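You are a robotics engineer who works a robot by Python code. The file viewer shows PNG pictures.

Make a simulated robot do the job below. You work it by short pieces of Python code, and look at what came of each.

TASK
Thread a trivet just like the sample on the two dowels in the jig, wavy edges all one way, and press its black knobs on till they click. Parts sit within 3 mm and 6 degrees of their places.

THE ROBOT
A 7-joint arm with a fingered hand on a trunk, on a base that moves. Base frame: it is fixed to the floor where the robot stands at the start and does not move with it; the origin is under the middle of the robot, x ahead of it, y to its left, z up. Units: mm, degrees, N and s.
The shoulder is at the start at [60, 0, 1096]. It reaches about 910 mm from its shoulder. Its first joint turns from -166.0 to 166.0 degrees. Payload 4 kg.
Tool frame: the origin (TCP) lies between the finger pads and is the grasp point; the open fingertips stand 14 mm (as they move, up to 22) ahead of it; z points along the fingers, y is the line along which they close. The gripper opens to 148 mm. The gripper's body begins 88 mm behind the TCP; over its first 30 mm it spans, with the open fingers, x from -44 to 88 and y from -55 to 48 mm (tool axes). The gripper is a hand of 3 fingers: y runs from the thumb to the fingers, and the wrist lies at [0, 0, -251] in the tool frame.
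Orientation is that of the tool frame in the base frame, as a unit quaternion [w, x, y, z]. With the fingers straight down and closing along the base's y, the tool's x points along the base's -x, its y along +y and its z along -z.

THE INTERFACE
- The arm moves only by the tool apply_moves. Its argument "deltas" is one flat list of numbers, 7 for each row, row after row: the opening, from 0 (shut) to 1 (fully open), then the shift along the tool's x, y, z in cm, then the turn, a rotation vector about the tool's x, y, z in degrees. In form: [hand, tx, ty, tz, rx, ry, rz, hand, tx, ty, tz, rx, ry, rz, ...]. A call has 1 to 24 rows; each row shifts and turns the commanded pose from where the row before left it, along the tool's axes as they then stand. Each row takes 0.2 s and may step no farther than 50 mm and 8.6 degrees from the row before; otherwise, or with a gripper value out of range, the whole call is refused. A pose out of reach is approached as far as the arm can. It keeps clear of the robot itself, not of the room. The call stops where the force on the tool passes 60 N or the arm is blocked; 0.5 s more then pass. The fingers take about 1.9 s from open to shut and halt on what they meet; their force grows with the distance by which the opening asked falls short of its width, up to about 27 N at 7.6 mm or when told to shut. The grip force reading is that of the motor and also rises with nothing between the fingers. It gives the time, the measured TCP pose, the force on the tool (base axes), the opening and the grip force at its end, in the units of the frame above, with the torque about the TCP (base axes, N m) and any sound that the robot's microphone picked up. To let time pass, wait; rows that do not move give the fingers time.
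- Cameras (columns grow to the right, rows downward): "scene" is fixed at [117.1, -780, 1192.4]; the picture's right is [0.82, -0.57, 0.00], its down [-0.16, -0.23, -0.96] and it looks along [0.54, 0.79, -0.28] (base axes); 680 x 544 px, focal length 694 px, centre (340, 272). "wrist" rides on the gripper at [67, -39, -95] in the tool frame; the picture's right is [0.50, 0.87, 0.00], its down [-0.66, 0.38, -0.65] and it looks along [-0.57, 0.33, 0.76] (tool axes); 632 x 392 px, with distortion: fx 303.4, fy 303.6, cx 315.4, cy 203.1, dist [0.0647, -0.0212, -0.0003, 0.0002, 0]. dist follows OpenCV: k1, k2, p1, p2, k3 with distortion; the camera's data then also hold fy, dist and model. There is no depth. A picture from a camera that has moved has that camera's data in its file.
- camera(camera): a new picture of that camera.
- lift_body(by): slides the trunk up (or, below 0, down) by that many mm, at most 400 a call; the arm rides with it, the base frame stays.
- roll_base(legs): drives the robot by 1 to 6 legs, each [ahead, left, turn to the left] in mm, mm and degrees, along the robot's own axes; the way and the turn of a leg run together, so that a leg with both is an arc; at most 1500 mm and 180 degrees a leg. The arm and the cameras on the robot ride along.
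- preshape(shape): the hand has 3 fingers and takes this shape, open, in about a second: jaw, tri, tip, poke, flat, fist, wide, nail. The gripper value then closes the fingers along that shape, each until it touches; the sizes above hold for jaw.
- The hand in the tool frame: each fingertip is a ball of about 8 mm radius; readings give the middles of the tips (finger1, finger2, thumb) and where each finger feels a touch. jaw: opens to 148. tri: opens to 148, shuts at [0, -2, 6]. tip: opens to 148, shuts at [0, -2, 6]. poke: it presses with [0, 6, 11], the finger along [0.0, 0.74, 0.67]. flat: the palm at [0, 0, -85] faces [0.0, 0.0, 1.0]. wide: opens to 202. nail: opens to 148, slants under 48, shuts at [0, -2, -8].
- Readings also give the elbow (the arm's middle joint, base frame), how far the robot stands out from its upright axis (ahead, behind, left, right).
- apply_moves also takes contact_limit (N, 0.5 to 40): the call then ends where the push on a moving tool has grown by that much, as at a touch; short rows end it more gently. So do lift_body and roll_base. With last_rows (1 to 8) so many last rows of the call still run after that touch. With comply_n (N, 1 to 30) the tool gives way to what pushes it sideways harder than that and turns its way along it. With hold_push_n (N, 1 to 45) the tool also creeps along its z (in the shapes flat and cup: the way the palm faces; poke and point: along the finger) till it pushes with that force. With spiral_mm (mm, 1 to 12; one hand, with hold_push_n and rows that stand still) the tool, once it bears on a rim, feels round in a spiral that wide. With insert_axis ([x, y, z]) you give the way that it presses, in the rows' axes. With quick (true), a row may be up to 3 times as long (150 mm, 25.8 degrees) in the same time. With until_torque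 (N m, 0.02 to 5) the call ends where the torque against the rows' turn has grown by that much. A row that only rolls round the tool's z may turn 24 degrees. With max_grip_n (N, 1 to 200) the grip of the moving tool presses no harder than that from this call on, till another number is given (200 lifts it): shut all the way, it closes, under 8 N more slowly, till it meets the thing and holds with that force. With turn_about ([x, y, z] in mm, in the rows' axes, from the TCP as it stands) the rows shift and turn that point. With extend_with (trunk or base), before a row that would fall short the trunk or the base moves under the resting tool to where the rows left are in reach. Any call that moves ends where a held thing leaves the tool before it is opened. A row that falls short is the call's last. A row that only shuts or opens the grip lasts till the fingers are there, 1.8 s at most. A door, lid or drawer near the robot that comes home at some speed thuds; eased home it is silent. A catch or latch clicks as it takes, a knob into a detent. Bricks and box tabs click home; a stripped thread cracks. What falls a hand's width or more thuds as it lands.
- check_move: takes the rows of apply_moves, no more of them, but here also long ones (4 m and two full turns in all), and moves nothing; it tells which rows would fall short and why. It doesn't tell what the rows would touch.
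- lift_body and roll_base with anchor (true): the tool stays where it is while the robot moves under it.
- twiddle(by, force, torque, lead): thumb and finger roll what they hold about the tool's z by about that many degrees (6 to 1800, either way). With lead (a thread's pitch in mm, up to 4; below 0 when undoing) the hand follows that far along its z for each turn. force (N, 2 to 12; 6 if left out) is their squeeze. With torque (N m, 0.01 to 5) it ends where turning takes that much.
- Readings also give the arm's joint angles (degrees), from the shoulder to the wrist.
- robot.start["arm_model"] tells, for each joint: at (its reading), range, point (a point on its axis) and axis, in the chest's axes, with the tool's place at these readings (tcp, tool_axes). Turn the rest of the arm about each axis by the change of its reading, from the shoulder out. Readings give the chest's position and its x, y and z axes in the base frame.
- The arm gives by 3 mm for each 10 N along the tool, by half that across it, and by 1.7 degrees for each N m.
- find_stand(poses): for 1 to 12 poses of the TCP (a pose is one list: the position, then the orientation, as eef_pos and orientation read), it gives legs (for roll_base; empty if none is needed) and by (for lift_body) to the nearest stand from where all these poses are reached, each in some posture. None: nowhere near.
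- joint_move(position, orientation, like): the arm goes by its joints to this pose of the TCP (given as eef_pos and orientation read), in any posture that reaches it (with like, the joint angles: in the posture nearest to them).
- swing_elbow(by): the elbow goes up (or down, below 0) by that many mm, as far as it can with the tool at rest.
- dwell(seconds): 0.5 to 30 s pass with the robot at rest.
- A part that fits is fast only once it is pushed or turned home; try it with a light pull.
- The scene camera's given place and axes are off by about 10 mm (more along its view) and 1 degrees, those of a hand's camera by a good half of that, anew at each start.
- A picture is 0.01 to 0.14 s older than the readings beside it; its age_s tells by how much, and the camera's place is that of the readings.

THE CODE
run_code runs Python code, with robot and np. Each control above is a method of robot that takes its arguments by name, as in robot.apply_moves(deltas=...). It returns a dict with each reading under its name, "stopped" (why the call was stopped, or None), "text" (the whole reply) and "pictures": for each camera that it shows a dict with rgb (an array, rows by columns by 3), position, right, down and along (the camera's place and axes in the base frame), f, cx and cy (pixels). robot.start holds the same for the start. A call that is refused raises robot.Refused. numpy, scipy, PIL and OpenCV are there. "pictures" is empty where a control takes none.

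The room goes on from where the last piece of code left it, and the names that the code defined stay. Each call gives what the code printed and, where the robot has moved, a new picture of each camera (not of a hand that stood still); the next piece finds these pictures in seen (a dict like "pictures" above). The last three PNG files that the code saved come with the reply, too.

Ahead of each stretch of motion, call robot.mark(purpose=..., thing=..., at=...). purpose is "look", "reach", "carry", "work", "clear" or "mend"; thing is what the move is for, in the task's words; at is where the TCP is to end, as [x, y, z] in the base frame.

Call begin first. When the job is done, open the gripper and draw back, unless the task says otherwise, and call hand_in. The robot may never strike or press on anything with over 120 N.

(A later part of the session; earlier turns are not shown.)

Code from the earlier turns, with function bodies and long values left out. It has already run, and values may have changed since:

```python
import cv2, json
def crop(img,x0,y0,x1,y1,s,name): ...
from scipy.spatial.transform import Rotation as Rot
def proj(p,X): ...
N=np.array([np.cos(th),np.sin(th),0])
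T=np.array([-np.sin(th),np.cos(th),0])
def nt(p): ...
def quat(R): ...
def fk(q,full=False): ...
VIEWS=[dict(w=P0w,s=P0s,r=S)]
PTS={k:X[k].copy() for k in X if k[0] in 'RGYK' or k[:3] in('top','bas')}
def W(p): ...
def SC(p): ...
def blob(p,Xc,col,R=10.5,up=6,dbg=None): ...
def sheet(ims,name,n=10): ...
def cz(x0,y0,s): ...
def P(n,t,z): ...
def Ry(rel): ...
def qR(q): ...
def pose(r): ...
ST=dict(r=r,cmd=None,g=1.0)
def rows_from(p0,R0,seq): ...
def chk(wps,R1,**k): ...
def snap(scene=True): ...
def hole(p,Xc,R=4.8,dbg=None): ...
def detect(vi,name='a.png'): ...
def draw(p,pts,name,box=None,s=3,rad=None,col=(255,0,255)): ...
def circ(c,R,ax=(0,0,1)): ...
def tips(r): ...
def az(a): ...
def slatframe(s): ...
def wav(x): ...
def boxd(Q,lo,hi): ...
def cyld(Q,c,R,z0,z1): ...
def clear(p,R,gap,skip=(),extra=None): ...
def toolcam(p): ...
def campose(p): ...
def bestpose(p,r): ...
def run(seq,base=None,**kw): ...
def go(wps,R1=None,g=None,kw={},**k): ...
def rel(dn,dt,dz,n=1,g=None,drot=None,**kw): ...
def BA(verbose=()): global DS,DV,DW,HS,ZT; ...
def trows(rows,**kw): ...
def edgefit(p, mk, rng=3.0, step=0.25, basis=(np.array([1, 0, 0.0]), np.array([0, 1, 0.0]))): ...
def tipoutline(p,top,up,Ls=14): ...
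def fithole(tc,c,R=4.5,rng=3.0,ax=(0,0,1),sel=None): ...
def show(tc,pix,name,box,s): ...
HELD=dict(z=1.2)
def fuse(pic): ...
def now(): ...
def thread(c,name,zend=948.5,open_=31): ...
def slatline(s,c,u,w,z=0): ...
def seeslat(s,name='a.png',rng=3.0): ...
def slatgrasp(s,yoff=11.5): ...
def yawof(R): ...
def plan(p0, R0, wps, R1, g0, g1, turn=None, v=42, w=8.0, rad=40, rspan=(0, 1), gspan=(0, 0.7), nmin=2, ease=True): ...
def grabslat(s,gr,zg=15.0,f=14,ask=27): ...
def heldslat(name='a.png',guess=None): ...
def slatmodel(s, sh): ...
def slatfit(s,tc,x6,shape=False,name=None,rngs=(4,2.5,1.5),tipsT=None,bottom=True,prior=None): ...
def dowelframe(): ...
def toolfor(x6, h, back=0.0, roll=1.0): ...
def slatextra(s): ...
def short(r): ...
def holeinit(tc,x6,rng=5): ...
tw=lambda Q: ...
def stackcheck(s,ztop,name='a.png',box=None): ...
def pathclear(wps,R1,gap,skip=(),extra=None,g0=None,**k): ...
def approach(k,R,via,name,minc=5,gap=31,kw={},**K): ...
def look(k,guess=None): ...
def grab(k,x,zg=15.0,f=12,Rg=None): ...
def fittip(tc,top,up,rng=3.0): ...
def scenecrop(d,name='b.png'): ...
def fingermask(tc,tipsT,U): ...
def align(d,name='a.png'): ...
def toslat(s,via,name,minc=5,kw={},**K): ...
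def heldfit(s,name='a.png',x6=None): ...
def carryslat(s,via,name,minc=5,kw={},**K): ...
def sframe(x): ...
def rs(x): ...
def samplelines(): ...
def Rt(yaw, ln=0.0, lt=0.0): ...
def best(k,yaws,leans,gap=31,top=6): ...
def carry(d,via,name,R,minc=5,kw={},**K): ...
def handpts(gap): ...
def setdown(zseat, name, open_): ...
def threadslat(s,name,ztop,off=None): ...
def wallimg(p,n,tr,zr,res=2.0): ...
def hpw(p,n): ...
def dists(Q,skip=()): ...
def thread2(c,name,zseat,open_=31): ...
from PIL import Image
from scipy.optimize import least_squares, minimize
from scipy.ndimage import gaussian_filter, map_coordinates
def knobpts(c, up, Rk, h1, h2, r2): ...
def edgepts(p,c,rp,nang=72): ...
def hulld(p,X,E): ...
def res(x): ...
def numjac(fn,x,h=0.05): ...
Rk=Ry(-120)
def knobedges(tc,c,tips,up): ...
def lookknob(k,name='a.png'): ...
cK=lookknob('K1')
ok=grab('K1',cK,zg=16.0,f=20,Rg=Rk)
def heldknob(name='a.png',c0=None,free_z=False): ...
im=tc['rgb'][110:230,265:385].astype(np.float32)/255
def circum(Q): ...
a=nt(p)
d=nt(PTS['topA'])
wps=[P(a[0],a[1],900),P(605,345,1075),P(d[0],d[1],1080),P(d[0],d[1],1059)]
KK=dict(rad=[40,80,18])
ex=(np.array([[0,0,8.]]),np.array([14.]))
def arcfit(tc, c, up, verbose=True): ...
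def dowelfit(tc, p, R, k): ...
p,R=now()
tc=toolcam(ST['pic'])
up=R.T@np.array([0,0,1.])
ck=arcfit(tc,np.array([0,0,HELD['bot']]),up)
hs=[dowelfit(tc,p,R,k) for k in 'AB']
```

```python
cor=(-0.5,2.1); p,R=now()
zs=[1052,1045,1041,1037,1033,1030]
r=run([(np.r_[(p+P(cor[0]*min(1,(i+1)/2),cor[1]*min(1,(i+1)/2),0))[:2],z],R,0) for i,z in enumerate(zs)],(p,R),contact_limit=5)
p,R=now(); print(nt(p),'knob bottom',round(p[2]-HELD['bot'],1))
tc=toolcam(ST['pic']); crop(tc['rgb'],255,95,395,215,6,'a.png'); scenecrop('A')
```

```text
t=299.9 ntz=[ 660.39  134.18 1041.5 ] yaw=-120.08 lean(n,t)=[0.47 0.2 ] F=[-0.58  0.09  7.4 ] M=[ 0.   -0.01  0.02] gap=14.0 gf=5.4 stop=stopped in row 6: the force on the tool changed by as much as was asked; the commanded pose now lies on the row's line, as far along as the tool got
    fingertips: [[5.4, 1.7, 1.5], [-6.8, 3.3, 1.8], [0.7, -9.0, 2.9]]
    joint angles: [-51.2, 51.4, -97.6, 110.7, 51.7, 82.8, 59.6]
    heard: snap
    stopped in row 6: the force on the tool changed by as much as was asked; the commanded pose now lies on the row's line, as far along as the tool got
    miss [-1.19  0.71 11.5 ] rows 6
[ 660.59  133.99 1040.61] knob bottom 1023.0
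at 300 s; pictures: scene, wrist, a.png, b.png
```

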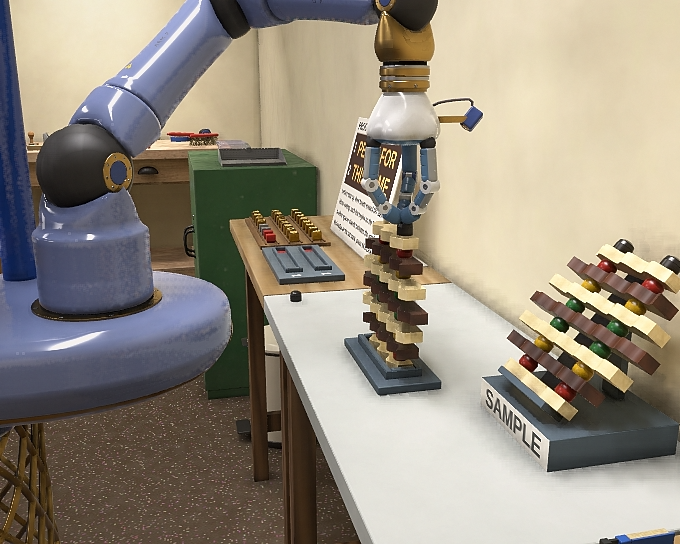

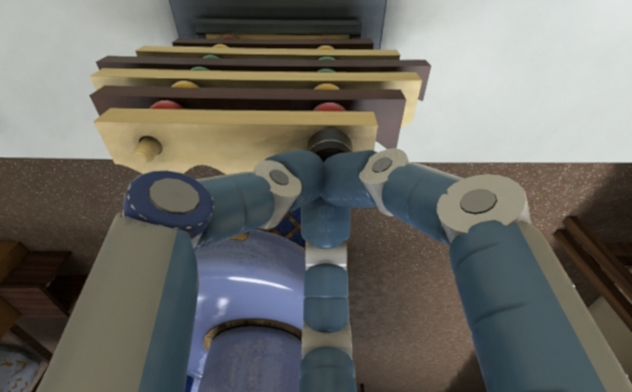

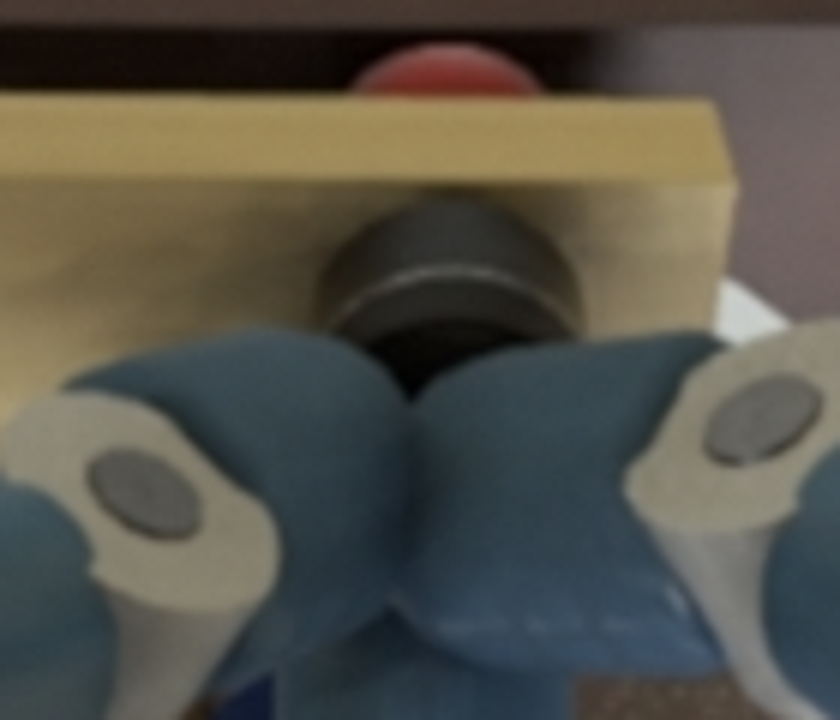

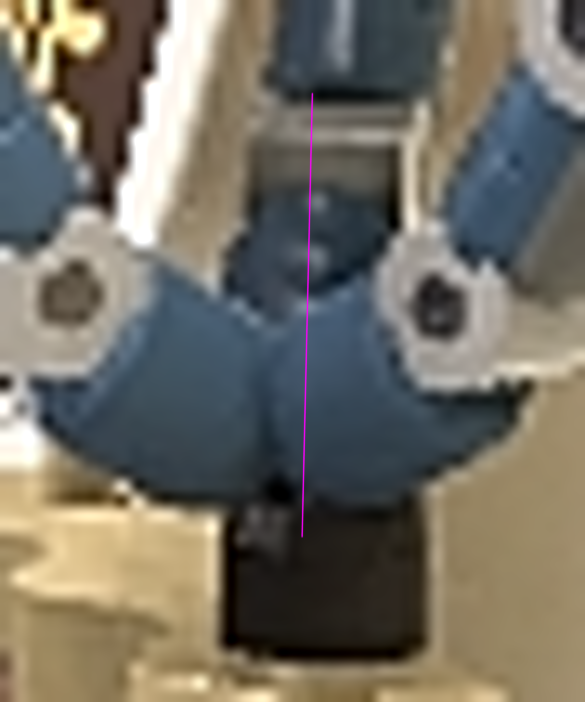

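```python
print(ST['r']['text'])
sp=robot.camera(camera='scene')['pictures']['scene']; s_=SC(sp)
cA=np.r_[PTS['topA'][:2],1012.9]; u,v=proj(s_,cA)[0]
draw(s_,[circ(cA,10)],'b.png',(int(u)-22,int(v)-25,int(u)+23,int(v)+15),18)
p,R=now(); tc=toolcam(ST['pic']); up=R.T@np.array([0,0,1.])
hB,_=dowelfit(tc,p,R,'B'); off=R@hB+p-np.r_[PTS['topB'][:2],1012.9]
ck=arcfit(tc,R.T@(cA+off-p),up); print(nt(p+R@ck-off))
show(tc,[proj(tc,circ(ck,10,up)),proj(tc,circ(ck+up*10,10,up))],'a.png',(285,105,375,175),10)
g=sp['rgb'].astype(float).mean(-1); print(u,v); print(np.round(g[int(v)-3:int(v)+6,int(u)-9:int(u)+13]).astype(int))
print(proj(s_,circ(cA,10))[:,1].max(), proj(s_,circ(cA,10))[:,0].min(), proj(s_,circ(cA,10))[:,0].max())
```

```text
t: 299.9
eef_pos: [663.2, -119.5, 1041.5]
orientation: [-0.002, 0.902, -0.431, 0.004]
force: [-0.5, 0.3, 7.4]
moment: [0.0, -0.01, 0.02]
finger_gap: 14.0
finger_force: 5.4
shape: jaw
fingertips: [[5.4, 1.7, 1.5], [-6.8, 3.3, 1.8], [0.7, -9.0, 2.9]]
joint angles: [-51.2, 51.4, -97.6, 110.7, 51.7, 82.8, 59.6]
elbow: [586.2, 194.7, 1309.5]
joints allow a turn about the tool's z of: [130.0, -270.0]
trunk travel left (down, up): [-531.0, 59.0]
robot x, y, heading: [286.9, 121.2, -21.7]
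stands out: [549.0, 324.0, 313.0, 322.0]
chest position: [285.0, 121.9, 1096.0]
chest axes: [[0.9293, -0.3693, 0.0003], [0.3693, 0.9293, -0.0001], [-0.0002, 0.0002, 1.0]]
heard: snap
stopped in row 6: the force on the tool changed by as much as was asked; the commanded pose now lies on the row's line, as far along as the tool got
  hole B off pose (n,t) [1.98 0.26] r 5.0 score 49.5
  arc fit [47.78 -0.1  -0.1  10.2 ]
[ 661.42  132.4  1012.9 ]
402.5195722769409 235.3718353210765
[[156 145 155 137  12  25  24  25  26  25  28  31  32  34  33  38  38  38  35  50 133 123]
 [136 134 145 128  11  21  23  25  24  24  25  27  28  30  29  36  38  37  31  49 135 123]
 [140 137 146 122   8  12  10  12  15  16  19  20  23  22  24  26  24  21  17  41 135 120]
 [127 122 129 146 115 119  40  49  10   9   7   8   8  10   9  10  12  11  55 108 142 120]
 [123 117 116 118  93 102 114 127 163 153 121 119 114 121 121 114 134 128 130 130 134 129]
 [192 191 230 126 142  83  89  95 125 133 120 107 117 116 110 105 104 100 104 123 123 130]
 [152 149 149 152 165 188 212 218 160 126 119 100 101 100  99  89 167 156 151 150 151 157]
 [157 152 150 152 150 154 154 160 167 161 216 199 193 188 183 174 166 162 161 159 156 155]
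 [159 153 151 149 153 155 154 160 165 161 151 147 151 151 153 154 155 160 163 156 155 157]]
237.06445620886208 394.5495849312681 410.5038505346962
at 300 s; pictures: b.png, a.png
```

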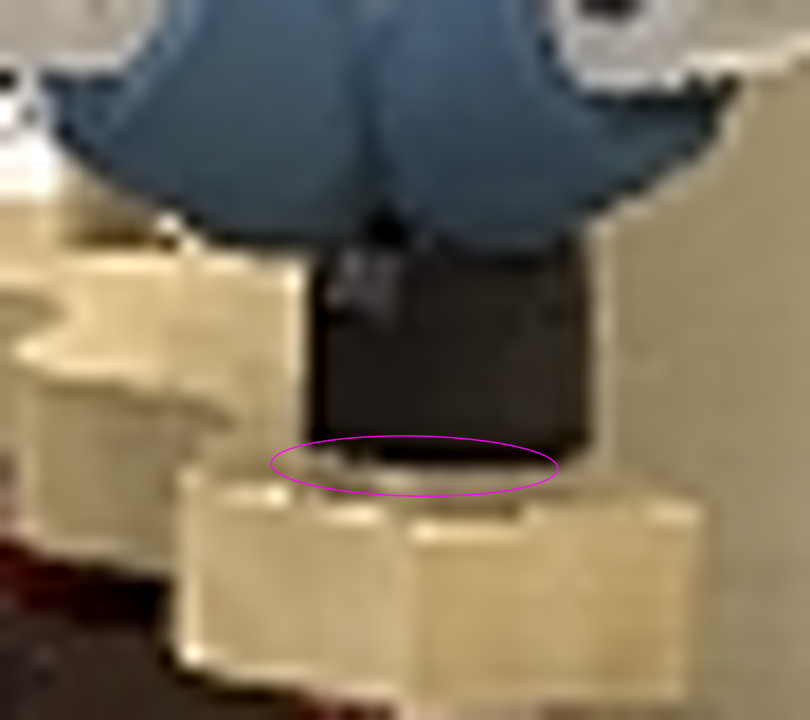

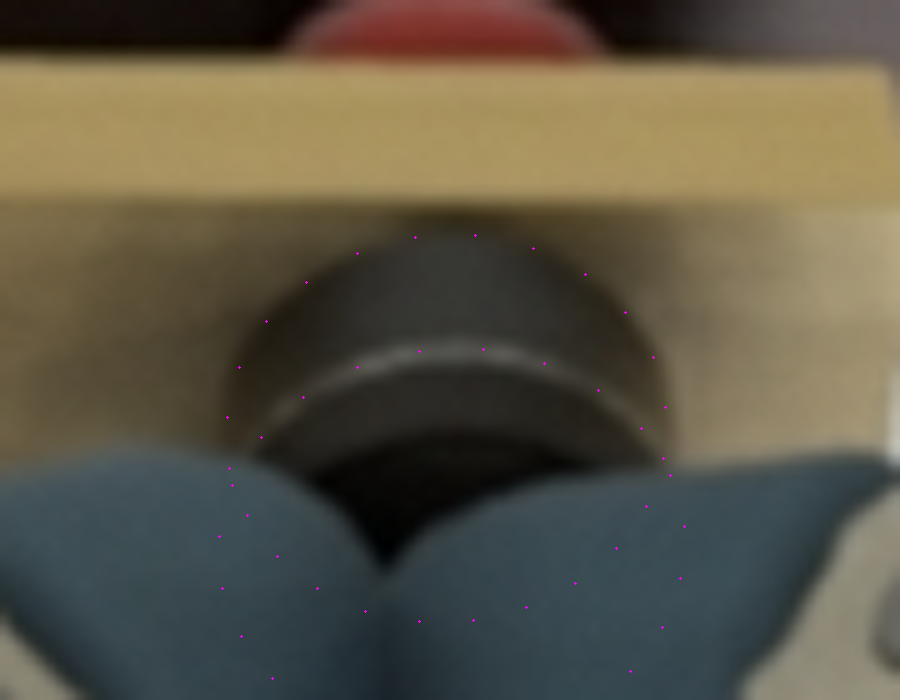

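```python
SP0=sp; p,R=now()
robot.mark(purpose="work",thing="first black knob",at=[float(v) for v in p-[0,0,3]])
r=trows([(0,0,0)]*5,hold_push_n=22)
p,R=now(); print(nt(p))
sp=robot.camera(camera='scene')['pictures']['scene']; s_=SC(sp); u,v=proj(s_,cA)[0]
draw(s_,[circ(cA,10)],'b.png',(int(u)-22,int(v)-25,int(u)+23,int(v)+15),18)
tc=toolcam(ST['pic']); crop(tc['rgb'],255,95,395,215,6,'a.png')
g=sp['rgb'].astype(float).mean(-1); print(np.round(g[int(v)-3:int(v)+6,int(u)-9:int(u)+13]).astype(int))
```

```text
t=301.4 ntz=[ 661.27  131.42 1040.6 ] yaw=-120.18 lean(n,t)=[0.69 0.07] F=[ 2.15 -4.85 21.  ] M=[ 0.04 -0.08 -0.02] gap=8.4 gf=4.6 stop=None
    mean force: [0.05, -4.43, 19.84]
    fingertips: [[-0.4, 0.6, 0.1], [-11.9, 6.9, 5.8], [0.0, -12.4, 5.7]]
    touch: [[-1.4, -4.1, 9.0], [-8.2, 4.3, 8.5], [-0.2, -9.1, 9.6]]
    joint angles: [-50.9, 51.3, -97.4, 110.7, 51.9, 82.5, 59.5]
[ 660.7   131.51 1040.27]
[[157  14  19  23  22  25  25  25  28  29  31  32  36  37  37  36  39 146 125 123 125 120]
 [153  12  14  20  22  24  23  24  25  28  28  28  35  34  35  30  28 151 125 123 125 120]
 [162  12   6  10  15  18  17  18  19  22  24  26  23  23  20  17  28 151 128 123 124 120]
 [141  77  57  37   6   7   7   4   6   8   8   8  11  11  12  79  85 103 118 125 123 119]
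 [117  77  96  93 102 105  96  98  97 100 102 102 132 130 129 115 100 100  97 129 116 115]
 [148  74  63  59  64  76  84  91  91  98  96  98 109 112 107  98  92  92  96 114 118 159]
 [166 185 209 205 241 120  62  67  74  78  80  92  87  88 165 148 145 144 135 188 196 224]
 [153 149 149 154 156 176 214 199 186 228 214 202 193 182 176 172 170 168 169 165 158 150]
 [154 156 155 161 157 169 171 158 159 156 158 157 156 160 165 169 166 162 161 164 156 157]]
at 301 s; pictures: scene, wrist, b.png, a.png
```

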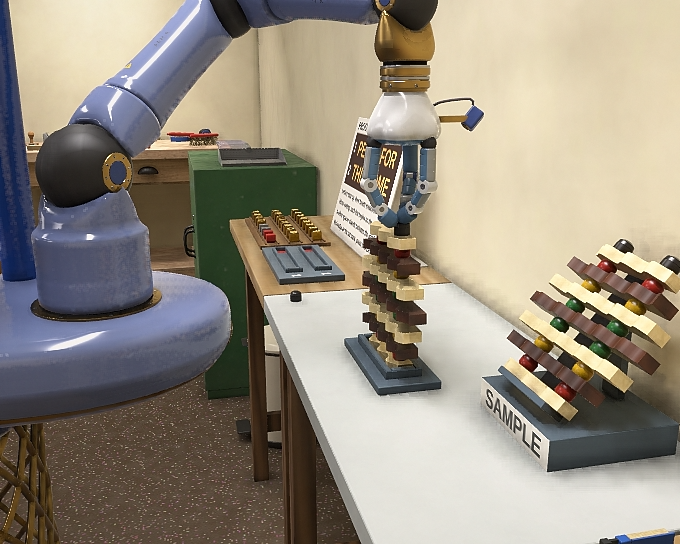

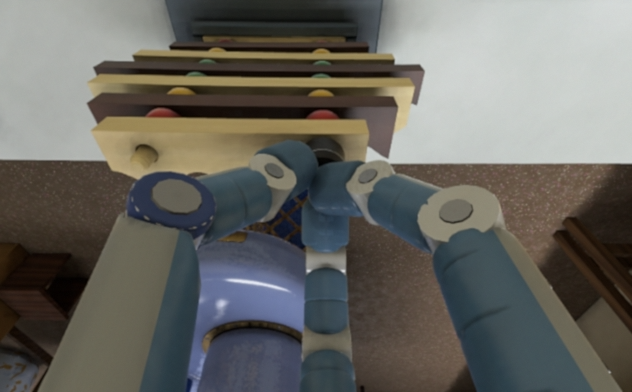

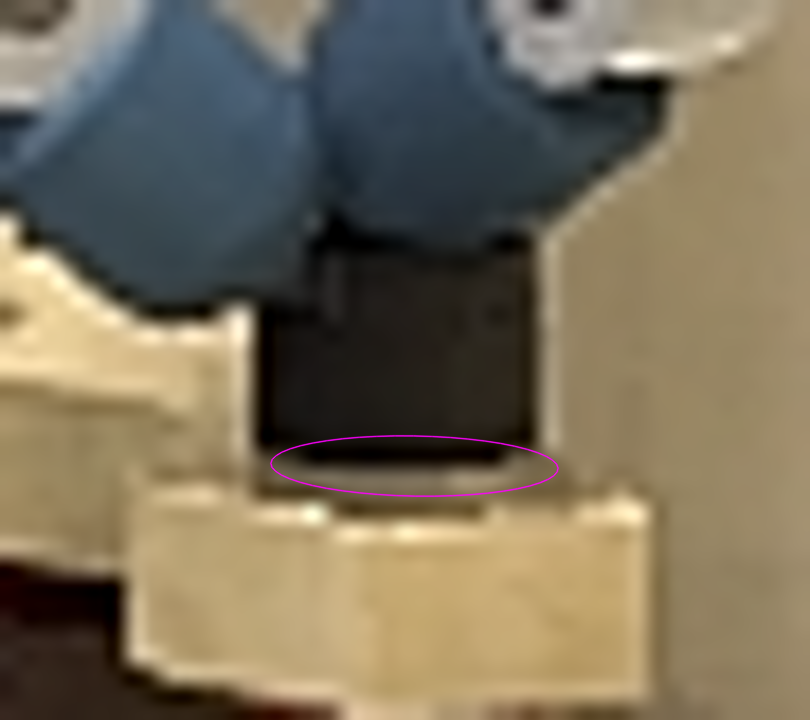

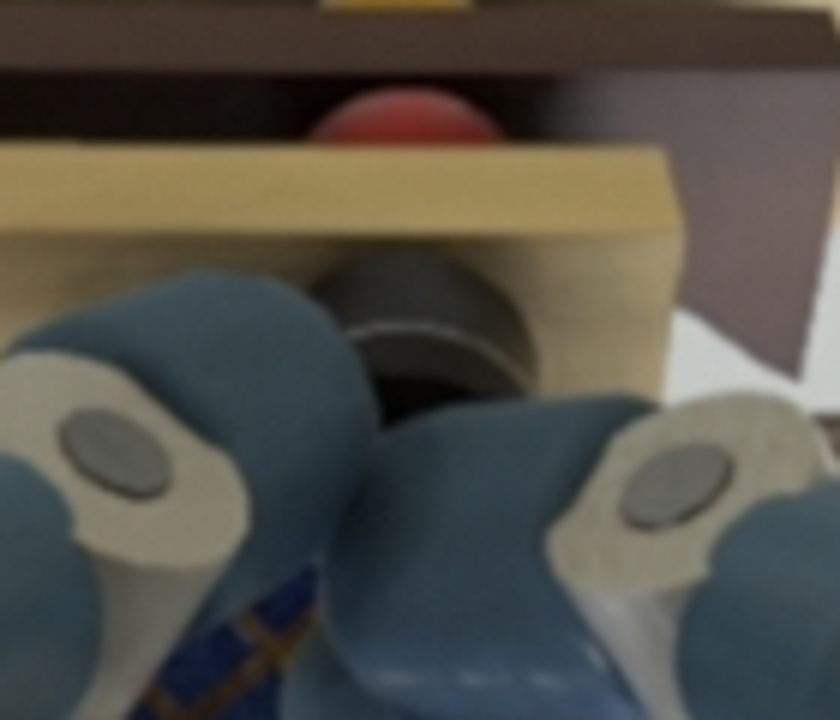

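```python
A_=SP0['rgb'][205:400,335:450]; B_=sp['rgb'][205:400,335:450]
Image.fromarray(np.hstack([A_,B_])).resize((230*5,195*5),Image.BICUBIC).save('a.png')
# sample knobs in stored views
s_=SC(sp)
for i,V in (VIEWS.items() if hasattr(VIEWS,'items') else enumerate(VIEWS)):
    w_=W(V['w']); print(i,np.round(nt(w_['position'])),np.round(nt(w_['along']),2))
th=[cv2.resize(V['w']['rgb'],(316,196)) for V in (VIEWS.values() if hasattr(VIEWS,'values') else VIEWS)]+[np.zeros((196,316,3),np.uint8)]
Image.fromarray(np.vstack([np.hstack(th[4*i:4*i+4]) for i in range(5)])).save('b.png')
```

```text
0 [ 282. -163. 1228.] [ 0.41  0.51 -0.76]
1 [ 421.  -39. 1229.] [ 0.57  0.32 -0.75]
2 [ 481.   59. 1122.] [ 0.66 -0.05 -0.75]
3 [571. 150. 960.] [-0.   -0.66 -0.75]
4 [556.  93. 951.] [ 0.33 -0.57 -0.75]
5 [538.  44. 943.] [ 0.57 -0.32 -0.76]
6 [537.  45. 929.] [ 0.57 -0.33 -0.76]
7 [ 622.  198. 1153.] [ 0.33 -0.57 -0.75]
8 [ 620.  197. 1043.] [ 0.33 -0.57 -0.75]
9 [ 619.  275. 1152.] [ 0.32 -0.57 -0.76]
10 [543. 244. 948.] [ 0.33 -0.57 -0.76]
11 [611.  96. 950.] [-0.33  0.57 -0.75]
12 [ 677.  108. 1151.] [-0.3   0.57 -0.77]
13 [ 687.  108. 1043.] [-0.28  0.57 -0.77]
14 [ 738.  217. 1154.] [-0.66  0.   -0.75]
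15 [849. 181. 948.] [-0.48  0.45 -0.76]
16 [800. 540. 950.] [-0.57 -0.33 -0.76]
17 [769. 465. 949.] [-0.53 -0.38 -0.75]
18 [669. 374. 947.] [-0.5  -0.42 -0.76]
at 301 s; pictures: a.png, b.png
```

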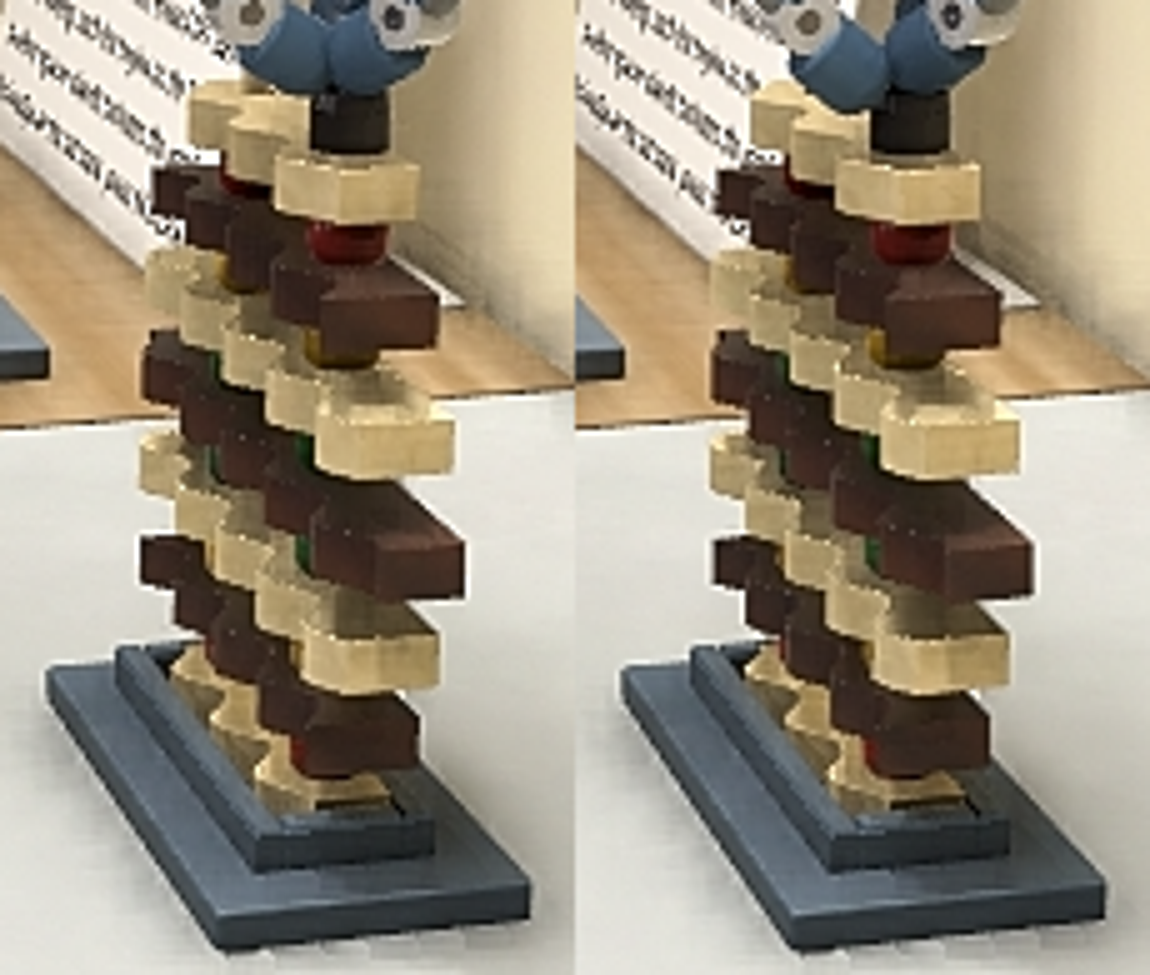

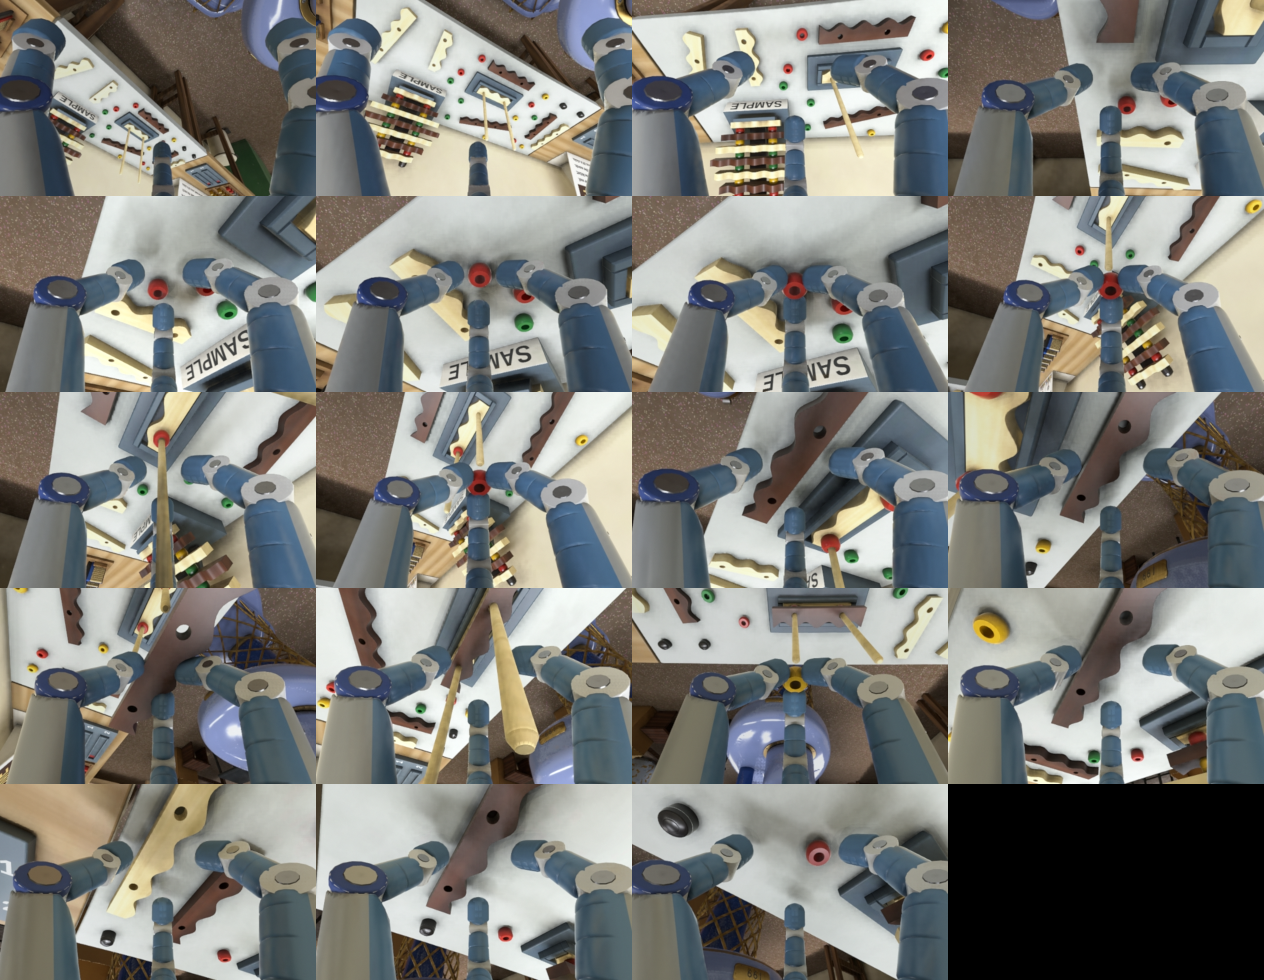

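```python
crop(VIEWS[7]['w']['rgb'],330,320,440,392,10,'a.png')
crop(VIEWS[13]['w']['rgb'],340,240,480,350,8,'b.png')
crop(VIEWS[1]['w']['rgb'],70,280,200,370,8,'c.png')
```

```text
at 301 s; pictures: a.png, b.png, c.png
```

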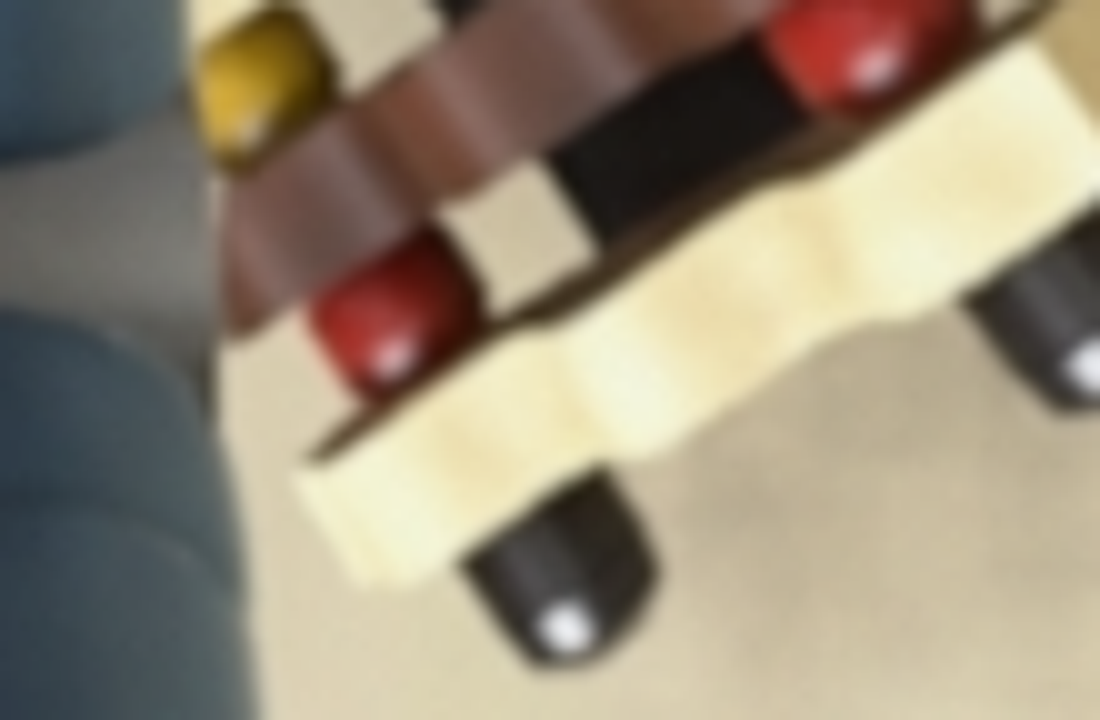

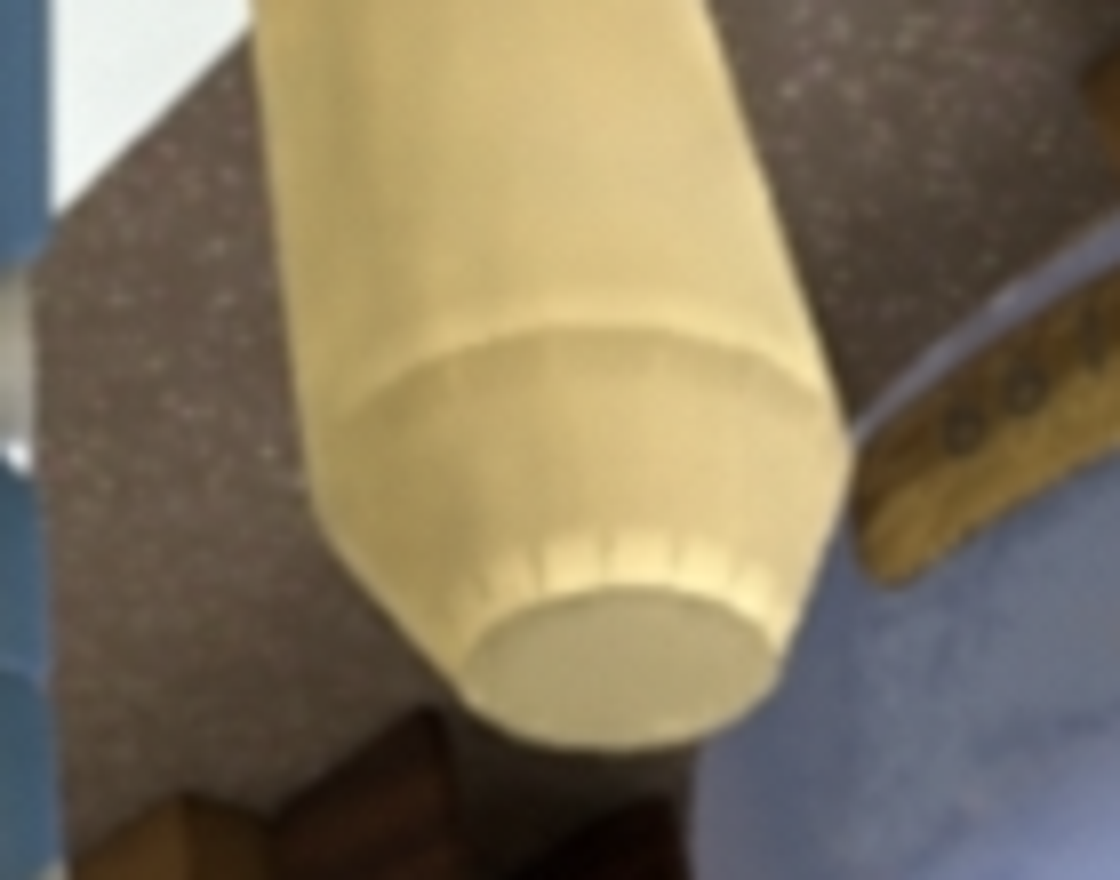

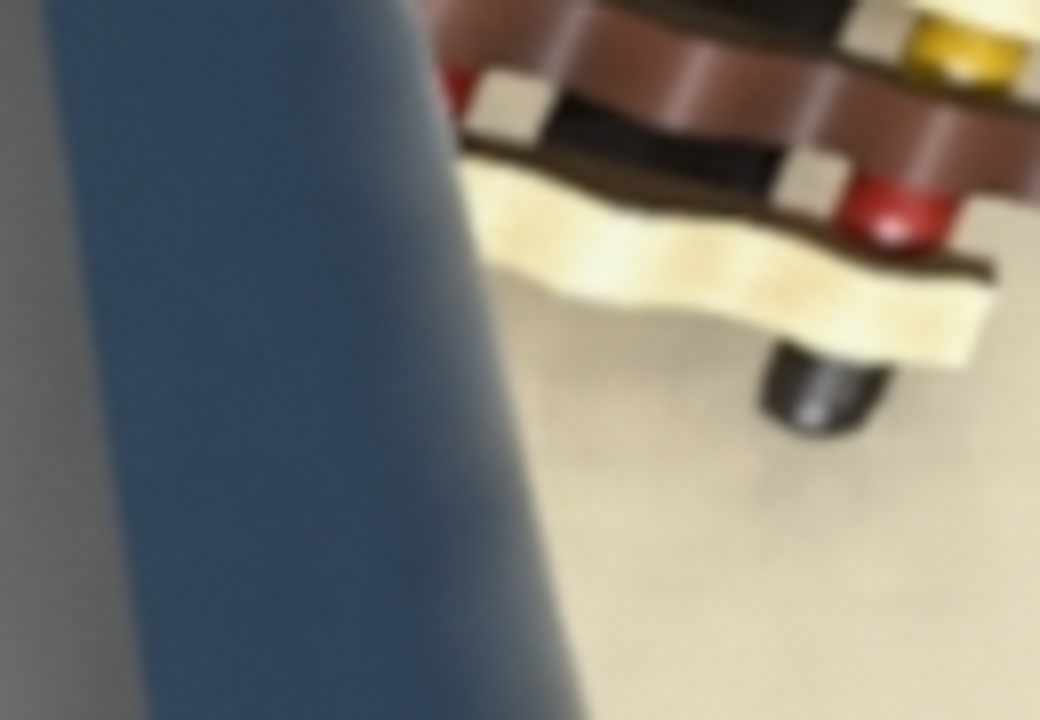

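```python
p,R=now()
r=run([(P(661.2,132.4,1041.5),Rk,0),(P(661.4,132.6,1044),Rk,20/148),(P(661.4,132.6,1044),Rk,31/148)],(p,R))
p,R=now(); print(nt(p))
def knobcheck(d,other=None):
    p,R=now(); tc=toolcam(ST['pic']); up=R.T@np.array([0,0,1.]); c=np.r_[PTS['top'+d][:2],1015.0]
    ck=arcfit(tc,R.T@(c-p),up); cw=p+R@ck; print('  knob (if its underside is at 1015)',nt(cw))
    u,v=proj(tc,ck+up*9)[0]
    show(tc,[proj(tc,circ(ck,10,up)),proj(tc,circ(ck+up*17.5,4.3,up))],'a.png',(int(u)-70,int(v)-55,int(u)+70,int(v)+50),6)
    sp=robot.camera(camera='scene')['pictures']['scene']; s_=SC(sp); c=np.r_[PTS['top'+d][:2],1012.9]; u,v=proj(s_,c)[0]
    draw(s_,[circ(c,10)],'b.png',(int(u)-22,int(v)-25,int(u)+23,int(v)+15),18)
    return cw
cw=knobcheck('A')
```

```text
t=303.3 ntz=[ 661.62  136.5  1045.7 ] yaw=-119.57 lean(n,t)=[ 0.19 -0.7 ] F=[ 0.62  2.51 23.8 ] M=[-0.48 -0.31  0.01] gap=34.9 gf=0.0 stop=None
    fingertips: [[24.1, 12.7, 4.4], [-19.9, 12.7, 5.9], [0.4, -22.6, 5.5]]
    touch: [[22.7, 12.1, 13.3], -, -]
    joint angles: [-51.8, 51.5, -97.9, 110.1, 51.1, 82.8, 60.1]
    miss [0.22 3.9  1.7 ] rows 3
[ 661.71  135.54 1044.89]
  arc fit [21.34  0.3  -0.9  10.2 ]
  knob (if its underside is at 1015) [ 661.93  131.65 1015.  ]
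at 304 s; pictures: scene, wrist, a.png, b.png
```

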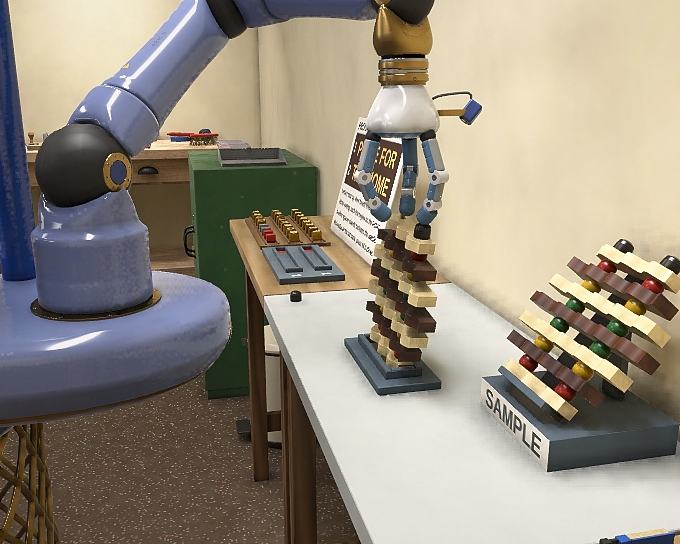

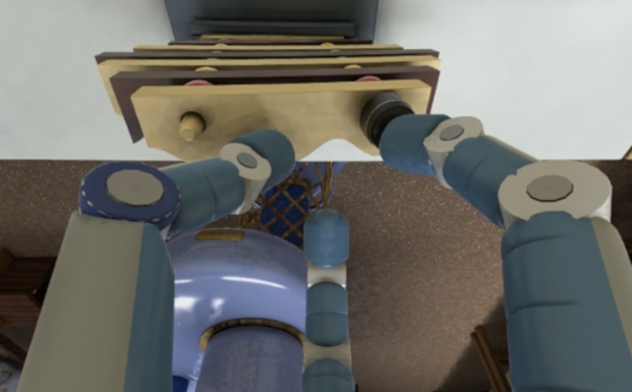

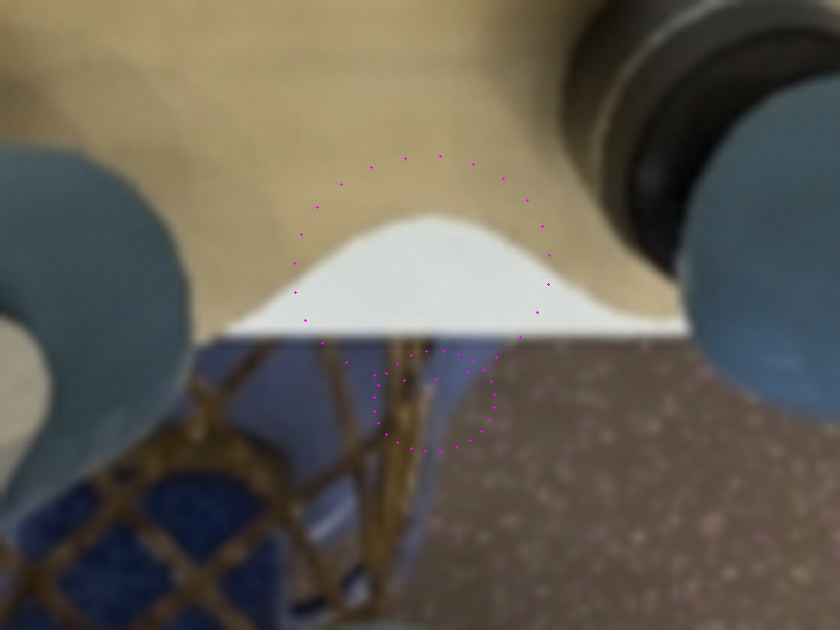

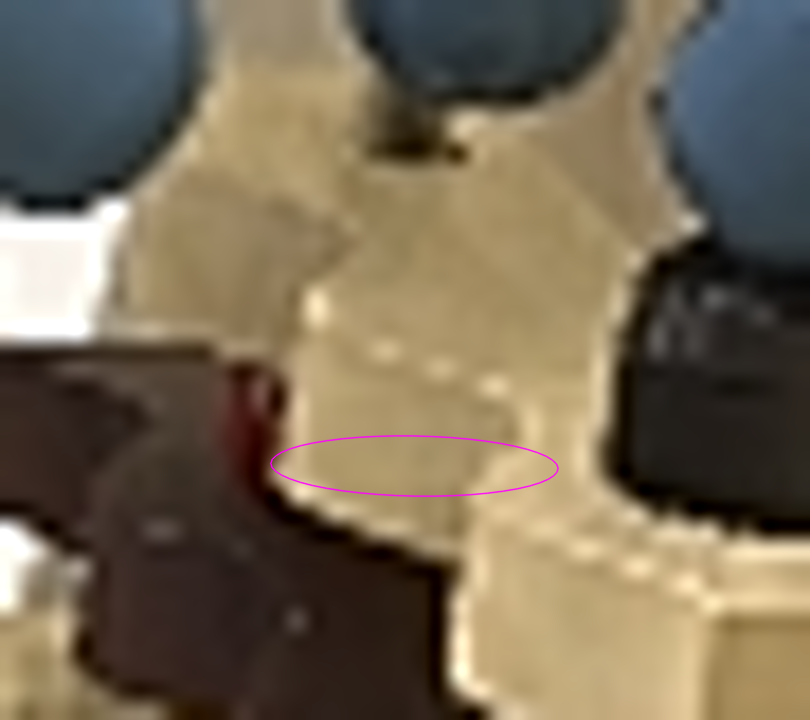

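```python
sp=robot.camera(camera='scene')['pictures']['scene']
A_=SP0['rgb'][195:400,335:455]; B_=sp['rgb'][195:400,335:455]
Image.fromarray(np.hstack([A_,B_])).resize((240*5,205*5),Image.BICUBIC).save('a.png')
Image.fromarray(np.vstack([SP0['rgb'][325:385,350:440],sp['rgb'][325:385,350:440]])).resize((900,1200),Image.BICUBIC).save('b.png')
p,R=now(); crop(ST['pic']['rgb'],80,0,460,180,3,'c.png')
r=ST['r']; print(r['text'])
for t_ in r['fingertips']: print(nt(p+R@np.array(t_)))
print('touch',nt(p+R@np.array([22.7,12.1,13.3])))
```

```text
t: 303.3
eef_pos: [665.2, -117.8, 1045.7]
orientation: [0.006, 0.904, -0.427, 0.002]
force: [1.5, 2.1, 23.8]
moment: [-0.56, -0.11, 0.01]
finger_gap: 34.9
finger_force: 0.0
shape: jaw
fingertips: [[24.1, 12.7, 4.4], [-19.9, 12.7, 5.9], [0.4, -22.6, 5.5]]
touch: [[22.7, 12.1, 13.3], -, -]
joint angles: [-51.8, 51.5, -97.9, 110.1, 51.1, 82.8, 60.1]
elbow: [580.8, 201.4, 1310.0]
joints allow a turn about the tool's z of: [120.0, -270.0]
trunk travel left (down, up): [-531.0, 59.0]
robot x, y, heading: [287.0, 121.2, -21.7]
stands out: [550.0, 324.0, 313.0, 322.0]
chest position: [284.2, 121.0, 1095.6]
chest axes: [[0.9293, -0.3693, 0.0012], [0.3693, 0.9293, -0.0005], [-0.0009, 0.0009, 1.0]]
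[ 676.87  112.26 1042.83]
[ 638.34  133.45 1040.55]
[ 673.15  154.59 1040.87]
touch [ 676.02  113.29 1033.9 ]
at 304 s; pictures: a.png, b.png, c.png
```

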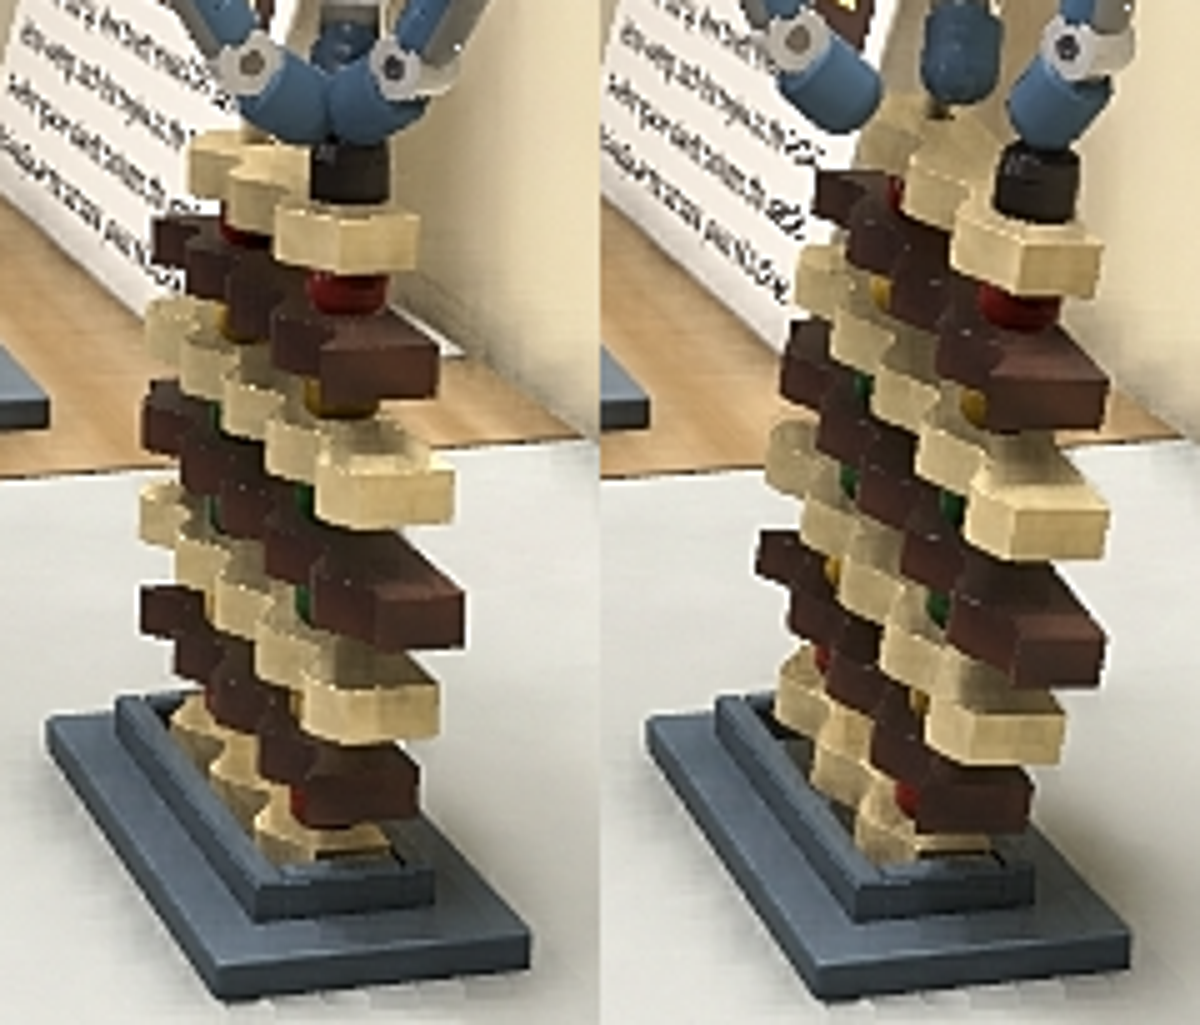

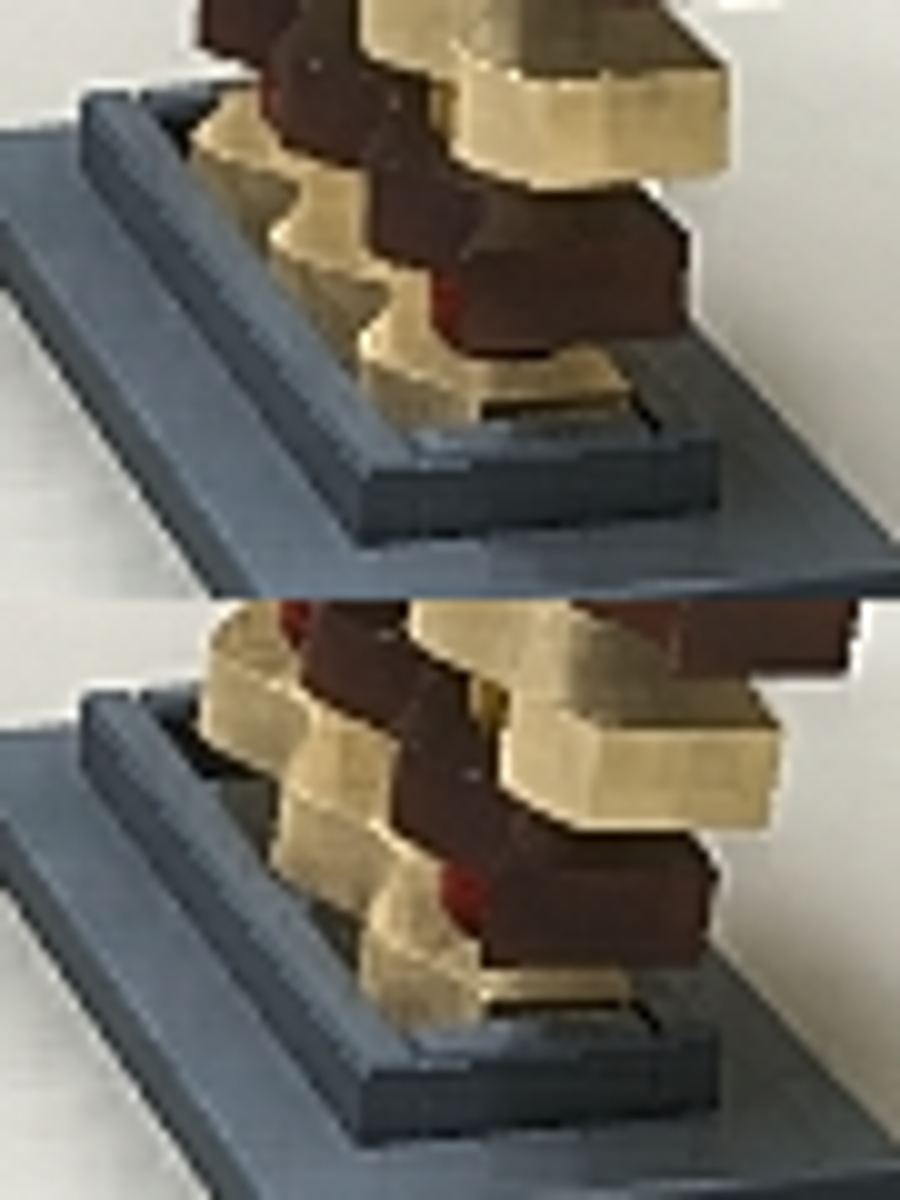

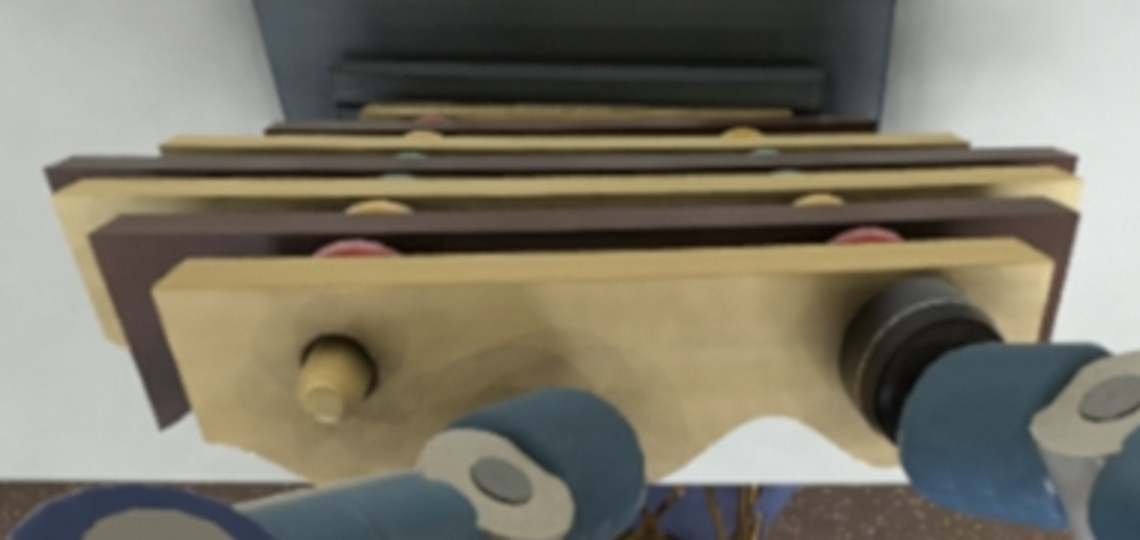

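```python
p,R=now(); tc=toolcam(ST['pic']); s_=SC(sp)
piv=P(672.3,112.6,833.3)
def body(x,X): return piv+P(x[3],x[4],0)+(np.atleast_2d(X)-piv)@Rot.from_rotvec(np.radians(P(*x[:3]))).as_matrix().T
Xs=np.array([P(661.1,212.9,1023.05),P(661.1,212.9,1012.9),P(672.3,232.6,1012.9),P(672.3,112.6,1012.9),P(672.3,172.6+77.3,985.3),P(672.3,172.6-77.3,985.3),P(672.3,172.6+103,930.1),P(672.3,172.6-103,930.1)])
U=np.array([[325,403],[338,374],[153,293],[1054,262],[90,238],[1080,212],[46,168],[1077,157]])/3+[80,0]-0.33
fn=lambda x:np.r_[(proj(tc,(body(x,Xs)-p)@R)-U).ravel(),x[3:]*0.5]
f=least_squares(fn,np.zeros(5)); print(np.round(f.x,2),np.round(f.fun,1))
for nm,X in [('knob top',P(661.5,132.5,1032.5)),('B tip',PTS['topB']),('far rear bottom',P(672.3,232.6,833.3)),('far front bottom',P(641,220,833.3))]: print(nm,nt(body(f.x,X)[0]))
print('rot axis check: N,T,Z handedness',np.cross(N,T))
```

```text
[ 7.54  5.53  0.35 -0.51  1.08] [-0.4  0.3  0.1  0.3 -1.6 -0.4  2.1  0.6 -2.1  0.3  1.5  1.2  1.7  0.4 -0.2 -0.7 -0.3  0.5]
knob top [ 680.25  107.22 1033.5 ]
B tip [ 678.99  188.17 1034.77]
far rear bottom [671.82 232.64 849.06]
far front bottom [640.66 219.75 850.4 ]
rot axis check: N,T,Z handedness [-0.  0.  1.]
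at 304 s; pictures: none, as the robot has not moved
```

```python
def kcurves(x):
    c=np.r_[PTS['topA'][:2],1015.]
    return [body(x,circ(c,10)),body(x,circ(c+[0,0,10],10)),body(x,circ(c+[0,0,17.5],4.3)),body(x,np.array([P(672.3,112.6,833.3),P(672.3,232.6,833.3),P(672.3,232.6,847.3),P(672.3,112.6,847.3),P(672.3,112.6,833.3)])),body(x,np.array([P(672.3,112.6,998.9),P(672.3,232.6,998.9),P(672.3,232.6,1012.9),P(672.3,112.6,1012.9),P(672.3,112.6,998.9)]))]
tipw=p+R@np.array(ST['r']['fingertips'][0])
draw(s_,kcurves(f.x)+[circ(tipw,8,s_['along'])],'a.png',(345,195,455,385),6)
draw(tc,[(c-p)@R for c in kcurves(f.x)]+[circ(np.array(ST['r']['fingertips'][0]),8,tc['position']-np.array(ST['r']['fingertips'][0]))],'b.png',(100,10,460,190),3)
```

```text
at 304 s; pictures: a.png, b.png
```

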